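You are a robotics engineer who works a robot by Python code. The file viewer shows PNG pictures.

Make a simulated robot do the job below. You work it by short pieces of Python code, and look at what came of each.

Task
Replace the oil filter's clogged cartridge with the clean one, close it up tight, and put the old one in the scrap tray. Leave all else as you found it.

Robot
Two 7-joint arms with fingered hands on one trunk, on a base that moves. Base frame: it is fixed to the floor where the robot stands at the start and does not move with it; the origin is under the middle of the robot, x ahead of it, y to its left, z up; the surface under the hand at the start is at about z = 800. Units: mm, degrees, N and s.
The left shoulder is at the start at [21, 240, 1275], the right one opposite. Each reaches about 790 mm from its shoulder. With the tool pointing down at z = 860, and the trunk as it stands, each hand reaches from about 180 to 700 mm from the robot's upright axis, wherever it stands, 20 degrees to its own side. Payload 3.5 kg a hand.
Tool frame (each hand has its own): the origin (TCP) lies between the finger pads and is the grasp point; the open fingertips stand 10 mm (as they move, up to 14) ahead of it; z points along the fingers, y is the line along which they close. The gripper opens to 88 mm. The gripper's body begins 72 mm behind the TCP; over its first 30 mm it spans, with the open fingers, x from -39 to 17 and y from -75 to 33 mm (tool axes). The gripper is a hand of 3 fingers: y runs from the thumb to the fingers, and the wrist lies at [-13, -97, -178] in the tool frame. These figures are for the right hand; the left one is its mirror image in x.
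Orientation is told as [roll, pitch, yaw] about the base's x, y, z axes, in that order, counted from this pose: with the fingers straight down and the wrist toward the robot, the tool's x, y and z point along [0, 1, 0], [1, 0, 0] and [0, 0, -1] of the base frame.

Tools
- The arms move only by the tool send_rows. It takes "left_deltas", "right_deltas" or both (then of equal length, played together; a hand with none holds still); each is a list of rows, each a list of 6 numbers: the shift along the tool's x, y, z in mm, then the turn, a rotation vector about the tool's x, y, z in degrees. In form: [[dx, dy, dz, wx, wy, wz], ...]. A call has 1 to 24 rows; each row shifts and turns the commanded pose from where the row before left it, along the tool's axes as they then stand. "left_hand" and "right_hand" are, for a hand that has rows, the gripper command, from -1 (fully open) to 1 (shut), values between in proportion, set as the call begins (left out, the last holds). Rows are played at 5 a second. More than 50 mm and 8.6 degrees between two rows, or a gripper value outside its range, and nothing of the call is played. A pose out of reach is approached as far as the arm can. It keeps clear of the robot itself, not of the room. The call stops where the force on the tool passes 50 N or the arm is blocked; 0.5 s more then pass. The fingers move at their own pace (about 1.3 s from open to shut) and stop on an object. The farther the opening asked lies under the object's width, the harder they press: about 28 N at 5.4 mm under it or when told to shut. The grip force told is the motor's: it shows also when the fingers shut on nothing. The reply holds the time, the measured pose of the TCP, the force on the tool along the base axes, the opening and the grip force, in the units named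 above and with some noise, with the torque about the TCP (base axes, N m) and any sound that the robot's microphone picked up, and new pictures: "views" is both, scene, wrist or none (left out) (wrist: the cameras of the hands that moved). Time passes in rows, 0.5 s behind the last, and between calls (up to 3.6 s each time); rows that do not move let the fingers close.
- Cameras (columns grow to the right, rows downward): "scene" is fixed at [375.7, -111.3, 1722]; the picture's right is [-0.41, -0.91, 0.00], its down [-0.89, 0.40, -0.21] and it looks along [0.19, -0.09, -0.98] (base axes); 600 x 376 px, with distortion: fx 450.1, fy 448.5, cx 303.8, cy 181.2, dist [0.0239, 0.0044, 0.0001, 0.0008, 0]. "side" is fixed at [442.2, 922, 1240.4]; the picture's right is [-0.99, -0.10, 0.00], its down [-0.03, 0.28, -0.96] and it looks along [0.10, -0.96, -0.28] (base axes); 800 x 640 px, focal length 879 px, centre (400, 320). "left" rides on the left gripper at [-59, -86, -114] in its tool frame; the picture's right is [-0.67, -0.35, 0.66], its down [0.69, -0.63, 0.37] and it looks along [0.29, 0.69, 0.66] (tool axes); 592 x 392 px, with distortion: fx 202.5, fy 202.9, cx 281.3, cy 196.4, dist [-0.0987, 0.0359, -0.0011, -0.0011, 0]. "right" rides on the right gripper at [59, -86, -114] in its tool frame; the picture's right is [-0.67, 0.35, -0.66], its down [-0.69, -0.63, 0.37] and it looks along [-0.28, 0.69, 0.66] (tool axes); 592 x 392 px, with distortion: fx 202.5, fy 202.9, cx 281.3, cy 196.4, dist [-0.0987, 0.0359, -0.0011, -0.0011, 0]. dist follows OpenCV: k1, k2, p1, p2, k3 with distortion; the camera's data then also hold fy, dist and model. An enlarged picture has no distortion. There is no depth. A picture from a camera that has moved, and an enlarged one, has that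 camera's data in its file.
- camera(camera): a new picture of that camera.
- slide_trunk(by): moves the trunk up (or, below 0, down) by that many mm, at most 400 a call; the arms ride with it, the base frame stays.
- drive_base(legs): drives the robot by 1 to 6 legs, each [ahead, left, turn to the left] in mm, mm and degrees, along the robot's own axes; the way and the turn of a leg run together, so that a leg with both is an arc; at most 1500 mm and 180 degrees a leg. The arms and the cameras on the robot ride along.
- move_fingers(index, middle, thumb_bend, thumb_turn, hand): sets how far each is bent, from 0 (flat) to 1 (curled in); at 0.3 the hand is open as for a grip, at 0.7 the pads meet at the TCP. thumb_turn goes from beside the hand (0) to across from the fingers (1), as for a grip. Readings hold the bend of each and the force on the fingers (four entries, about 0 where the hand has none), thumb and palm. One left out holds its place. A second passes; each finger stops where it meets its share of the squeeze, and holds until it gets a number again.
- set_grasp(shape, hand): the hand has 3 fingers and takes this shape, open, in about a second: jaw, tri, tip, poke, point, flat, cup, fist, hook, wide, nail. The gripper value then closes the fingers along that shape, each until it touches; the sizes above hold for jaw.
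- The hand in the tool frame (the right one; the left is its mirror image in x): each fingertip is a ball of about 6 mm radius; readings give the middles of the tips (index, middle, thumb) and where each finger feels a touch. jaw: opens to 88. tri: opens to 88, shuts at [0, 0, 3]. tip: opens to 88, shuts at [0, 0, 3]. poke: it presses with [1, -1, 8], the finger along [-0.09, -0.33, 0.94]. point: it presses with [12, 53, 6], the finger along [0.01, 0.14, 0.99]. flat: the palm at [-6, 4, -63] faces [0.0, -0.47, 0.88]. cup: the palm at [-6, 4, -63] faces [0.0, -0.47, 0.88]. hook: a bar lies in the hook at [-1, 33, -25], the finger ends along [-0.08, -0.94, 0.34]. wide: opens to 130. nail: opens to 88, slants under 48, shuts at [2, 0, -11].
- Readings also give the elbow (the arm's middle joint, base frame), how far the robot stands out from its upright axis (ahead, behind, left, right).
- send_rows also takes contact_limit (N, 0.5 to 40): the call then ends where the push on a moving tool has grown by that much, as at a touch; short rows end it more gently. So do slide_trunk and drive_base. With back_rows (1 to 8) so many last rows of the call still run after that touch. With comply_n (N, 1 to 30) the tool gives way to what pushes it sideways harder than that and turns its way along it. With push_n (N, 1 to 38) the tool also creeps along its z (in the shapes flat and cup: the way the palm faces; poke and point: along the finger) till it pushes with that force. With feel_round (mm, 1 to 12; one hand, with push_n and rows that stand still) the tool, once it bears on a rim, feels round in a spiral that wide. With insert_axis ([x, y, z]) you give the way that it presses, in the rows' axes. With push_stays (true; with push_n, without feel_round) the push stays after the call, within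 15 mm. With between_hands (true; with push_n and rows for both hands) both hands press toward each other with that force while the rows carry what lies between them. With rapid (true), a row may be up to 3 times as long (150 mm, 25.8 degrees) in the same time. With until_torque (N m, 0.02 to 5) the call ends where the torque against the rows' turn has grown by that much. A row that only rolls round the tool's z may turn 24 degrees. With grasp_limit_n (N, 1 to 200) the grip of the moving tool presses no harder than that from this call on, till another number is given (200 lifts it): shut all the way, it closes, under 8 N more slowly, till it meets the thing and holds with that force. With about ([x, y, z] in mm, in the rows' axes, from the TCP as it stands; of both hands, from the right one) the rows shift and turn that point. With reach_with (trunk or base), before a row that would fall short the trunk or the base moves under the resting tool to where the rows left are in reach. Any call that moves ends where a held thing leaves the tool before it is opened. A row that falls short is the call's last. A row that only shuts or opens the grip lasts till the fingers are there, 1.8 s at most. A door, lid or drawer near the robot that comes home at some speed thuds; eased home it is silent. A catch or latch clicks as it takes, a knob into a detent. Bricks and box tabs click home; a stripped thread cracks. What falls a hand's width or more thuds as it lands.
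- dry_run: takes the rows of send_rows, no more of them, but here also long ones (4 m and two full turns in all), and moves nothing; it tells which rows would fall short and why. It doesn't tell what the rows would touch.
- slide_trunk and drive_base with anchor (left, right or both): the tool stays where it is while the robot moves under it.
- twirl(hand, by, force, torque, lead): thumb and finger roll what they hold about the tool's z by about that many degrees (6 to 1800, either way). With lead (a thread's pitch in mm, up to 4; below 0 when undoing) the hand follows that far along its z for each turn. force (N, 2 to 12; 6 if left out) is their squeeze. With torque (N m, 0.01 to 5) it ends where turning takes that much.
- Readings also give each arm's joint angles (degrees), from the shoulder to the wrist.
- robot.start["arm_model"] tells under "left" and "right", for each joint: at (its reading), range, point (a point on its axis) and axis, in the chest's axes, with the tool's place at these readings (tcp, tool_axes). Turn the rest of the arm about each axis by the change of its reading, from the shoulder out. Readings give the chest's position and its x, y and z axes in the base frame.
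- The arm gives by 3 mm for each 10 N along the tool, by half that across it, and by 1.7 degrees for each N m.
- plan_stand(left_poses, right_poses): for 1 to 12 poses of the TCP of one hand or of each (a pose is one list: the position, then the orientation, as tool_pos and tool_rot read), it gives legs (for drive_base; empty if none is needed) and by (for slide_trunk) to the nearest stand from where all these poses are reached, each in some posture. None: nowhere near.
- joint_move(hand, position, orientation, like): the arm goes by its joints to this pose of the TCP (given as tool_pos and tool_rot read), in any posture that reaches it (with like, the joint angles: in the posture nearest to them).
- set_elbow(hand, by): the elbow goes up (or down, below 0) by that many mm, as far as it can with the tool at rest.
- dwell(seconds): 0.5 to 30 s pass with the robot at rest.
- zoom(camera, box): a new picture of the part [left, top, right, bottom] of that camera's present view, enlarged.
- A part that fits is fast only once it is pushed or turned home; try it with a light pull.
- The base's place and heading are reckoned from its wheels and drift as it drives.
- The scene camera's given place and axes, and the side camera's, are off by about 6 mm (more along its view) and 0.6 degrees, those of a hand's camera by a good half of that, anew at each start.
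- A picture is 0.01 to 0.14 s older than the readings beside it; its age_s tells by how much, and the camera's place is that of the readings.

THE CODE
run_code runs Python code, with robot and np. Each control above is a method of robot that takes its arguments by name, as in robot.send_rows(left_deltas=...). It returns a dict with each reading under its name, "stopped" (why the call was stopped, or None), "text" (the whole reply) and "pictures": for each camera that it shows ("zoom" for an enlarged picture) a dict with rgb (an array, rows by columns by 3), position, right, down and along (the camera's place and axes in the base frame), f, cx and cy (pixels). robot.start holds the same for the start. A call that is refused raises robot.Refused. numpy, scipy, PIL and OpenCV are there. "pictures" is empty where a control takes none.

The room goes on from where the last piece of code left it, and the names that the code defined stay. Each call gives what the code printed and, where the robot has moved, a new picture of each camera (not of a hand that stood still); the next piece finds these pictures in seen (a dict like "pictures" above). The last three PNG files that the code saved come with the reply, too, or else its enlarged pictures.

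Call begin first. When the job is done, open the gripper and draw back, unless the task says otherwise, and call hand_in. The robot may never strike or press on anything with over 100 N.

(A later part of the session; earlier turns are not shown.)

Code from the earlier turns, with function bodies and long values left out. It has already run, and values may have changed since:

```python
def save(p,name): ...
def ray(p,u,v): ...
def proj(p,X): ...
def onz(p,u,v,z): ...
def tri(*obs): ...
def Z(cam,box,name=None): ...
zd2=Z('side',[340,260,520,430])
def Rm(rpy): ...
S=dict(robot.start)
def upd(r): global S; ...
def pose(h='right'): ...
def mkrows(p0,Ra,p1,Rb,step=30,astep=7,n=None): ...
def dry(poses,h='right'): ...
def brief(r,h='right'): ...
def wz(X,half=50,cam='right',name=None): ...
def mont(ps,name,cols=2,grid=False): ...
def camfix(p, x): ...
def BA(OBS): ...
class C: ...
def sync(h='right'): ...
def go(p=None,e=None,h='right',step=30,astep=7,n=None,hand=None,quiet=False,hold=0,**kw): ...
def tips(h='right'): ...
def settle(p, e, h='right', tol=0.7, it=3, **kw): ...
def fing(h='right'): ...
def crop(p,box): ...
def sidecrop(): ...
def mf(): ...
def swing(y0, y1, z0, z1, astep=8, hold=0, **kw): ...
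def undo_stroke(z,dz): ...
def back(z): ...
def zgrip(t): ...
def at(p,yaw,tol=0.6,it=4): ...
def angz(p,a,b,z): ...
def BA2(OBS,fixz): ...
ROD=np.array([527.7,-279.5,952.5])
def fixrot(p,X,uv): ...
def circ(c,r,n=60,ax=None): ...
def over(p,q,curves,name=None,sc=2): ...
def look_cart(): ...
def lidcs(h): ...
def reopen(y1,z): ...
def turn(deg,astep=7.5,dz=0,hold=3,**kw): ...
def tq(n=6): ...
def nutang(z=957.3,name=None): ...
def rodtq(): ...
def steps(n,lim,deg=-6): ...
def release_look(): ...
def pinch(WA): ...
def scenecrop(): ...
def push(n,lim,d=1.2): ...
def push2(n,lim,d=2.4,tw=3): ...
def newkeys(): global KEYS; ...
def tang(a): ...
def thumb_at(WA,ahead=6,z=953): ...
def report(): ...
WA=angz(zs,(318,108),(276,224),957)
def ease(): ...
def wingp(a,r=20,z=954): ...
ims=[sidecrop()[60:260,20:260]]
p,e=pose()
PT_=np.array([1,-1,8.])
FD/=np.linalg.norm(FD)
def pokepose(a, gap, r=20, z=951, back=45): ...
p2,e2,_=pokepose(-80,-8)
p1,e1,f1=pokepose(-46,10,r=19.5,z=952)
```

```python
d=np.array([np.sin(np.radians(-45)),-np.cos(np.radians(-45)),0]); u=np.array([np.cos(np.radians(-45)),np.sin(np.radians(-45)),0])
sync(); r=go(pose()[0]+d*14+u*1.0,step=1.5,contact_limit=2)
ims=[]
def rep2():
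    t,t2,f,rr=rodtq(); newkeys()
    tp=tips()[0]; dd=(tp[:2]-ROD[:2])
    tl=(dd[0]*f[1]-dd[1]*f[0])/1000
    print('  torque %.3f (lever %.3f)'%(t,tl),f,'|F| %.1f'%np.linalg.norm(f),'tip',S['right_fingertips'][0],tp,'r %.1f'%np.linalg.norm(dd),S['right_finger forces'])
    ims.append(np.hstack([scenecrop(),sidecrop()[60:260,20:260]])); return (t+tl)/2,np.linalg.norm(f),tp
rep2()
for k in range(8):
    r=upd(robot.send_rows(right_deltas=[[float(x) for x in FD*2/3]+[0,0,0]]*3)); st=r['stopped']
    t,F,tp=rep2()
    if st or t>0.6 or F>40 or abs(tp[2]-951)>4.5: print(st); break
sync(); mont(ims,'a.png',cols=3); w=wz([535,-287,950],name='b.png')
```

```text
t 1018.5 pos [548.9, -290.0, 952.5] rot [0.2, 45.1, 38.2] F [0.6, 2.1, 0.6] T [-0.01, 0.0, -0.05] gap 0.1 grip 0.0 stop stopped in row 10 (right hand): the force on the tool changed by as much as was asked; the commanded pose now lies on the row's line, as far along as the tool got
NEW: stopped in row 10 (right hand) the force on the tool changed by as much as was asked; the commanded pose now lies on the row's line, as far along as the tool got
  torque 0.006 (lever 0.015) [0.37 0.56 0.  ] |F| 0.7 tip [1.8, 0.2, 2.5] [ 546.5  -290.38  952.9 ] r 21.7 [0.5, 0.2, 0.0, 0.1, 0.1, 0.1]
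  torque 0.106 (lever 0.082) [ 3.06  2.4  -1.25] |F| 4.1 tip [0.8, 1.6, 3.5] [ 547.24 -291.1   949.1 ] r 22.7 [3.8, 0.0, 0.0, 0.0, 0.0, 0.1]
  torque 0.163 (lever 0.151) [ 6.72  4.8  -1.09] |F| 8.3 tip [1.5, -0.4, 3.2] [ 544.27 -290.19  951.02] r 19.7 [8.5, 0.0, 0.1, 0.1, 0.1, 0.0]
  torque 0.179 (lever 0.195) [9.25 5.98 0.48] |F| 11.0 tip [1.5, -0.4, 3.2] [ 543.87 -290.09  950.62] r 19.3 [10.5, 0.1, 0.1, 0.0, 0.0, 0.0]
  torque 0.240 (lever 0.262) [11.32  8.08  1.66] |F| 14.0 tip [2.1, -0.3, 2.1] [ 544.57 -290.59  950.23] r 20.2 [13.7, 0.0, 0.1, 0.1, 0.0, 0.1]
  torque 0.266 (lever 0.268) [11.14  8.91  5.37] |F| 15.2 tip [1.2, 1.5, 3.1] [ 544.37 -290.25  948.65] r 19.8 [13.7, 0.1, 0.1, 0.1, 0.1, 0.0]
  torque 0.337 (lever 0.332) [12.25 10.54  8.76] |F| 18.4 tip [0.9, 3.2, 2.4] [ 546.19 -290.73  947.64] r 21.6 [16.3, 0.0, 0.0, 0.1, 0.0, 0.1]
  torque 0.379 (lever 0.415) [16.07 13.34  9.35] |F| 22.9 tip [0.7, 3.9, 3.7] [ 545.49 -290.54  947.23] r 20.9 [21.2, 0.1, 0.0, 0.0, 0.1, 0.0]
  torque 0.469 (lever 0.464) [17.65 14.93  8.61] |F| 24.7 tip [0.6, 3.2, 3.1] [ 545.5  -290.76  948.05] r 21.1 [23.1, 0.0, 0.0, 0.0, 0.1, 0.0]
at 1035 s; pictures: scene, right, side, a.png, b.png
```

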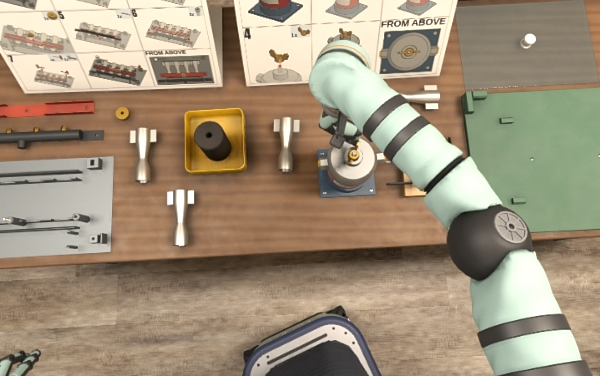

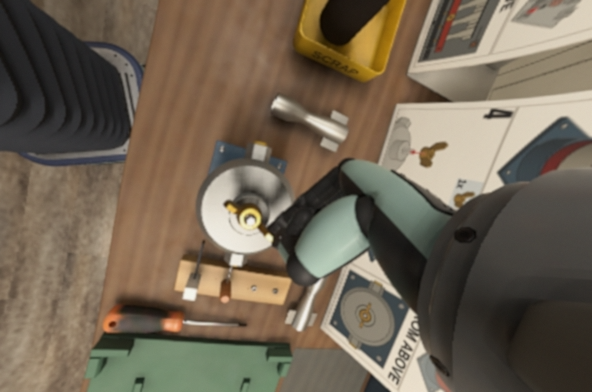

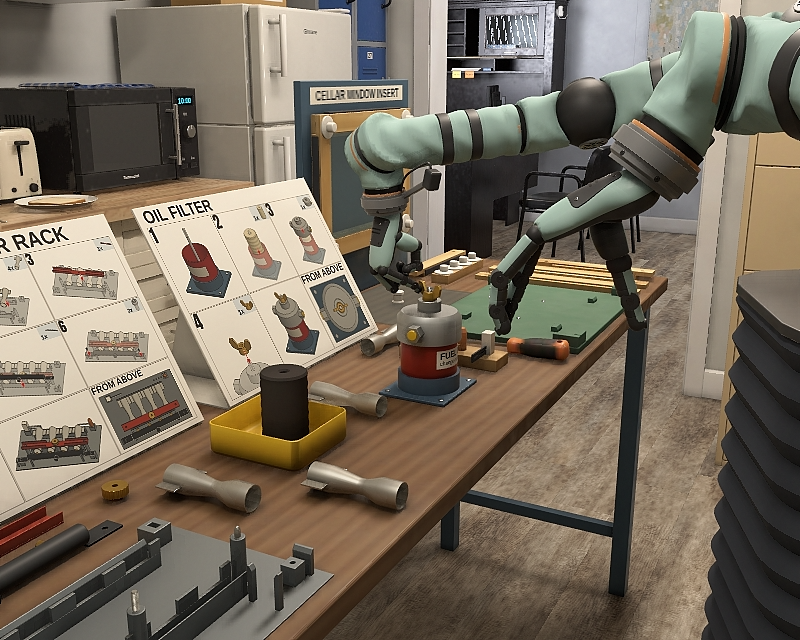

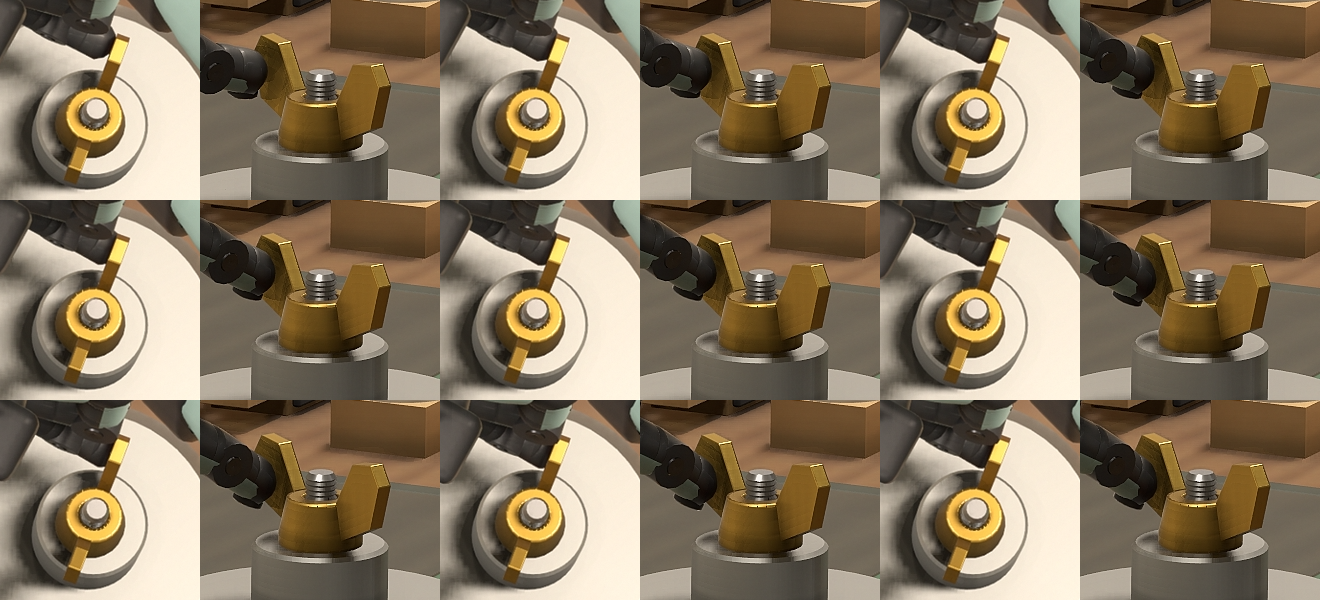

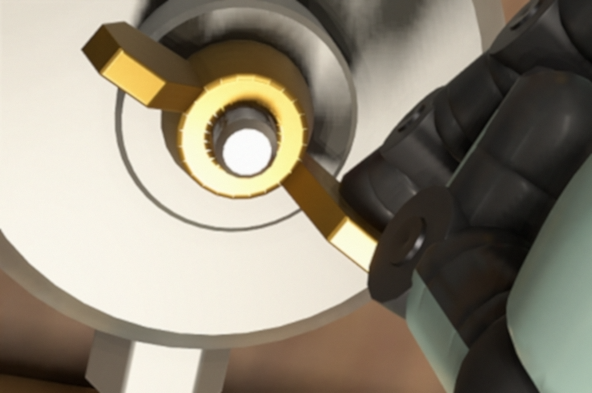

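```python
ims=[]; a=-46
for k in range(12):
    tp=tips()[0]; dd=tp[:2]-ROD[:2]; rr=np.linalg.norm(dd)
    anew=np.degrees(np.arctan2(dd[1],dd[0]))-np.degrees(np.arcsin(min(1,4.5/rr)))
    da=float(np.clip(anew-a,-3,0)); a+=da
    d=np.array([np.sin(np.radians(a)),-np.cos(np.radians(a)),0])
    R=Rm(pose()[1]); dv=R.T@(d*2.0+[0,0,-0.15]); rv=R.T@np.array([0,0,da])
    r=upd(robot.send_rows(right_deltas=[[float(x) for x in np.r_[dv,rv]/3]]*3)); st=r['stopped']
    t,F,tp=rep2(); print('   a',round(a,1))
    if st or t>0.75 or F>42 or tp[2]<945 or np.linalg.norm(tp[:2]-ROD[:2])>23.5: print(st); break
sync(); mont(ims,'a.png',cols=3); w=wz([535,-287,950],name='b.png')
```

```text
torque 0.497 (lever 0.502) [18.74 16.25  9.29] |F| 26.5 tip [0.6, 3.2, 3.1] [ 545.5  -290.86  947.75] r 21.1 [24.9, 0.0, 0.0, 0.0, 0.0, 0.0]
   a -46.0
  torque 0.545 (lever 0.552) [22.59 18.45  8.99] |F| 30.5 tip [0.8, 4.7, 3.3] [ 544.02 -290.62  946.25] r 19.8 [29.3, 0.1, 0.1, 0.0, 0.1, 0.0]
   a -46.0
  torque 0.590 (lever 0.592) [23.4  18.68  8.47] |F| 31.1 tip [0.6, 2.8, 3.3] [ 543.58 -292.11  948.18] r 20.3 [30.0, 0.0, 0.1, 0.0, 0.1, 0.0]
   a -47.4
  torque 0.577 (lever 0.628) [24.38 18.77  7.63] |F| 31.7 tip [0.6, 2.8, 3.3] [ 541.72 -294.47  947.58] r 20.5 [30.5, 0.0, 0.0, 0.0, 0.0, 0.0]
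   a -50.4
  torque 0.619 (lever 0.659) [26.54 19.39  8.23] |F| 33.9 tip [0.6, 2.8, 3.3] [ 540.24 -295.16  947.88] r 20.1 [32.7, 0.0, 0.1, 0.1, 0.0, 0.0]
   a -53.4
  torque 0.621 (lever 0.680) [28.57 17.93  7.97] |F| 34.7 tip [0.6, 2.8, 3.3] [ 539.64 -295.81  947.28] r 20.2 [33.7, 0.1, 0.1, 0.0, 0.0, 0.0]
   a -56.4
  torque 0.646 (lever 0.704) [28.62 17.89  7.77] |F| 34.6 tip [0.6, 2.8, 3.3] [ 537.97 -297.68  946.98] r 20.9 [33.0, 0.0, 0.0, 0.0, 0.0, 0.0]
   a -59.4
  torque 0.725 (lever 0.742) [30.97 17.39  8.54] |F| 36.5 tip [0.6, 2.8, 3.3] [ 537.69 -297.85  947.18] r 20.9 [35.1, 0.0, 0.0, 0.0, 0.0, 0.0]
   a -62.4
  torque 0.731 (lever 0.769) [30.99 16.98  8.73] |F| 36.4 tip [0.6, 2.8, 3.3] [ 537.11 -299.15  947.18] r 21.8 [34.7, 0.0, 0.0, 0.0, 0.0, 0.0]
   a -65.4
  torque 0.790 (lever 0.836) [32.73 16.63  8.94] |F| 37.8 tip [0.6, 2.8, 3.3] [ 536.65 -300.5   947.08] r 22.8 [36.2, 0.0, 0.1, 0.0, 0.1, 0.1]
   a -68.4
None
at 1056 s; pictures: scene, right, side, a.png, b.png
```

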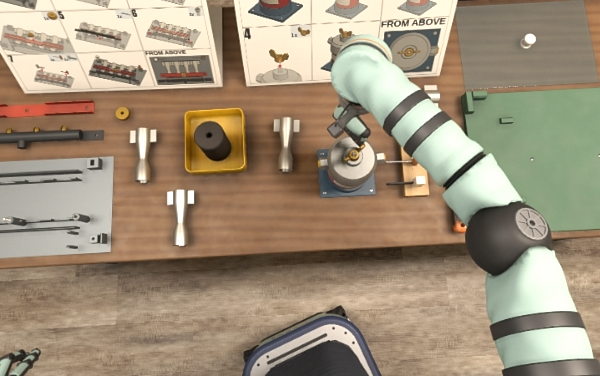

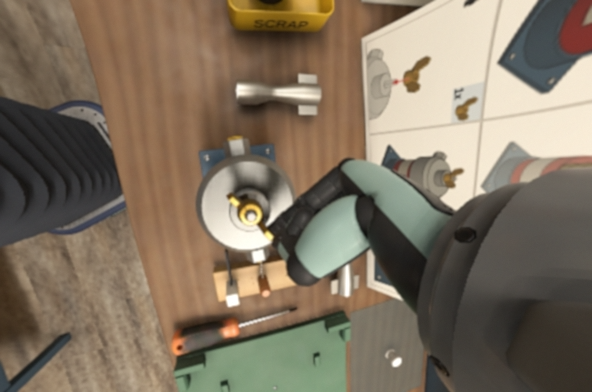

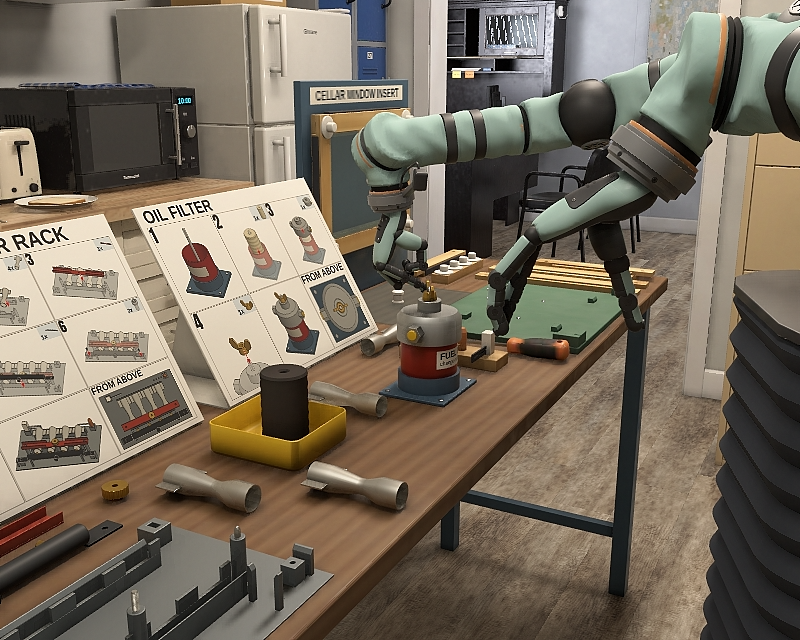

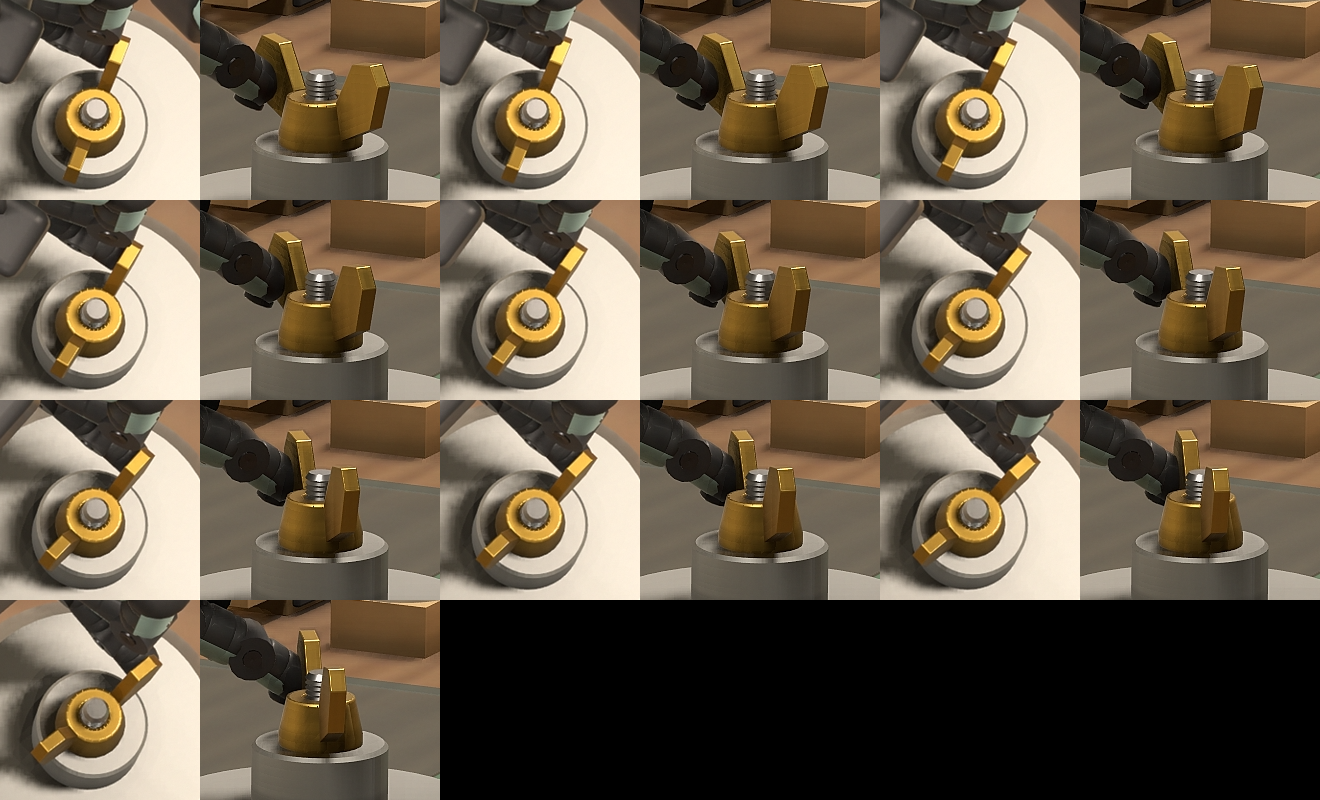

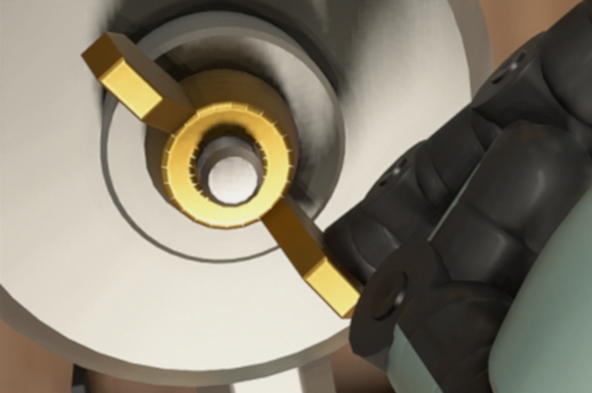

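```python
d=np.array([np.sin(np.radians(a)),-np.cos(np.radians(a)),0]); R=Rm(pose()[1]); dv=R.T@(-d*30+[0,0,10])
r=upd(robot.send_rows(right_deltas=[[float(x) for x in dv/10]+[0,0,0]]*10)); brief(r); fing(); newkeys(); sync()
go(pose()[0]+[0,0,70],step=10)
go([430,-330,1030],[0,0,0],step=25,astep=6)
upd(robot.set_grasp(shape='jaw',hand='right')); sync()
go([350,-330,1030],[0,0,0],hand=-1,hold=3)
upd(robot.dwell(seconds=2)); newkeys()
zs=Z('scene',[130,90,480,260],'a.png'); zd=Z('side',[190,260,520,490],'b.png')
zn=Z('side',[340,260,520,430]); mont([crop(zd2,(250,50,560,560)),crop(zn,(250,50,560,560))],'c.png')
print(S['left_tool_pos'],S['left_finger_gap'],S['right_finger_gap'])
```

```text
t 1059.0 pos [551.4, -299.0, 953.5] rot [-0.3, 45.1, 15.5] F [0.1, -0.1, -0.1] T [0.0, -0.02, -0.02] gap 0.1 grip 0.0 stop None
  tips [[2.2, -2.0, 1.9], [-8.1, -3.0, -39.6], [5.6, -3.2, -33.8]] ff [0.0, 0.1, 0.0, 0.0, 0.1, 0.1] bend [0.71, 0.93, 1.0, 1.0]
t 1061.1 pos [549.9, -299.9, 1023.1] rot [-0.5, 45.0, 15.6] F [-0.4, 0.8, -0.2] T [0.05, -0.01, -0.03] gap 0.1 grip 0.1 stop None
t 1063.8 pos [429.0, -329.6, 1031.4] rot [-0.2, 0.0, 0.3] F [0.0, -0.1, -0.1] T [0.01, 0.0, -0.01] gap 0.1 grip 0.1 stop None
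t 1066.1 pos [350.8, -328.7, 1027.5] rot [0.2, 0.2, -0.1] F [-0.5, 0.2, 0.6] T [-0.01, 0.02, -0.05] gap 87.1 grip 0.0 stop None
[380.5, 269.7, 1065.0] 87.7 87.1
at 1068 s; pictures: scene, right, left, side, a.png, b.png, c.png
```

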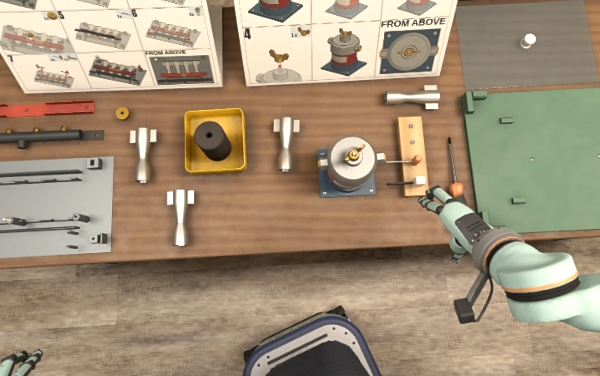

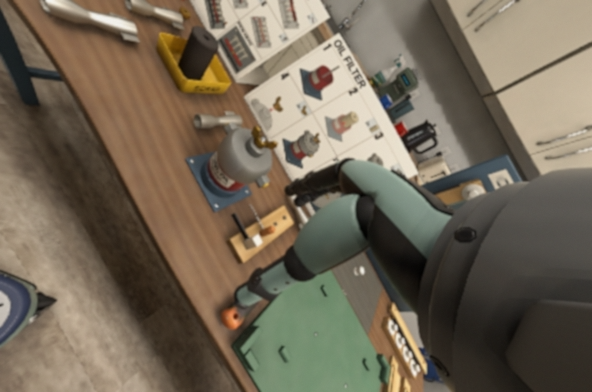

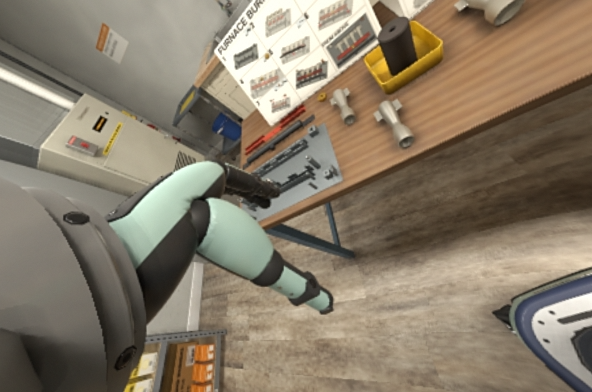

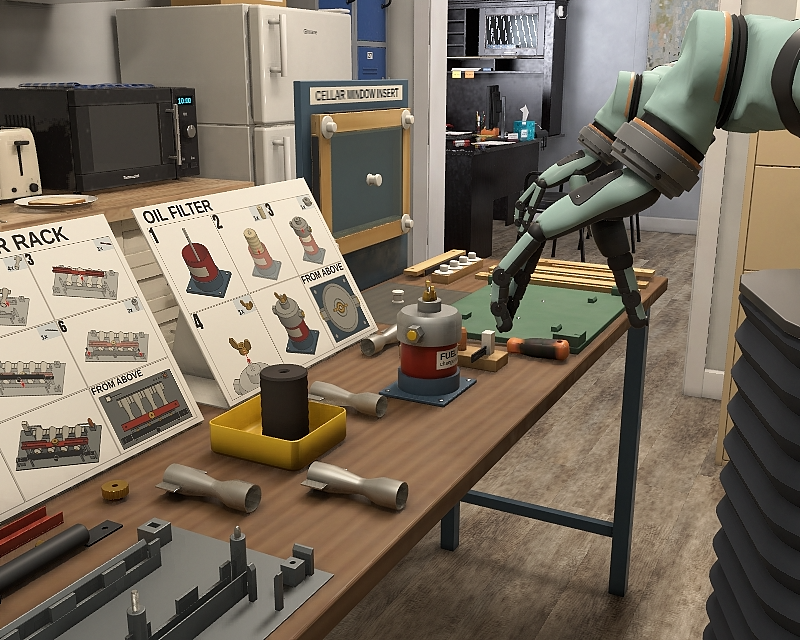

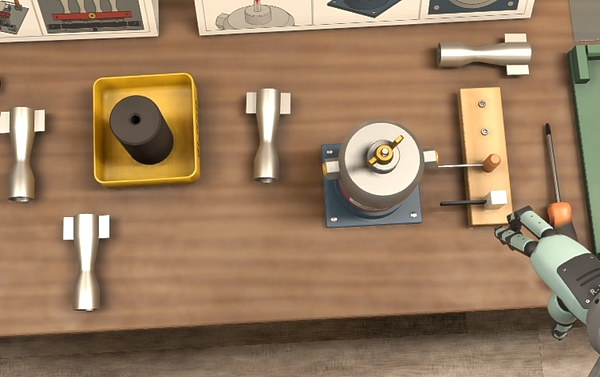

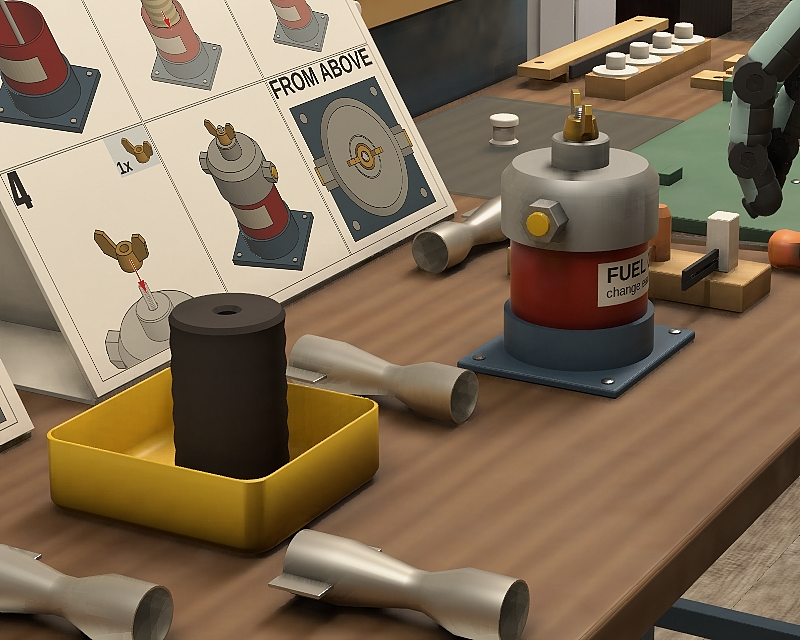

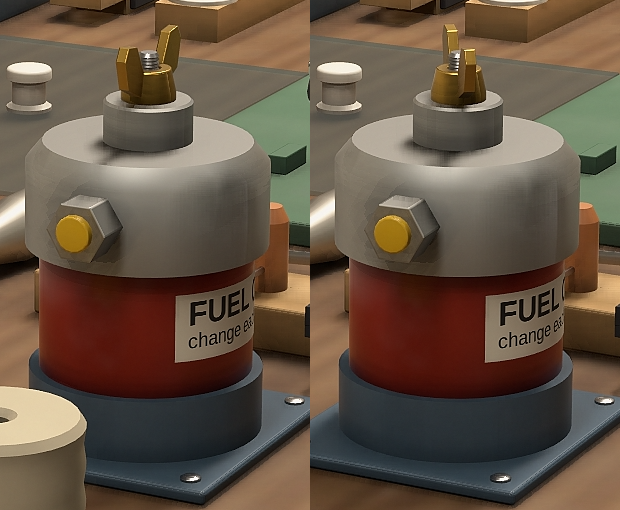

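Request:
hand_in()

```text
Handed in.
```

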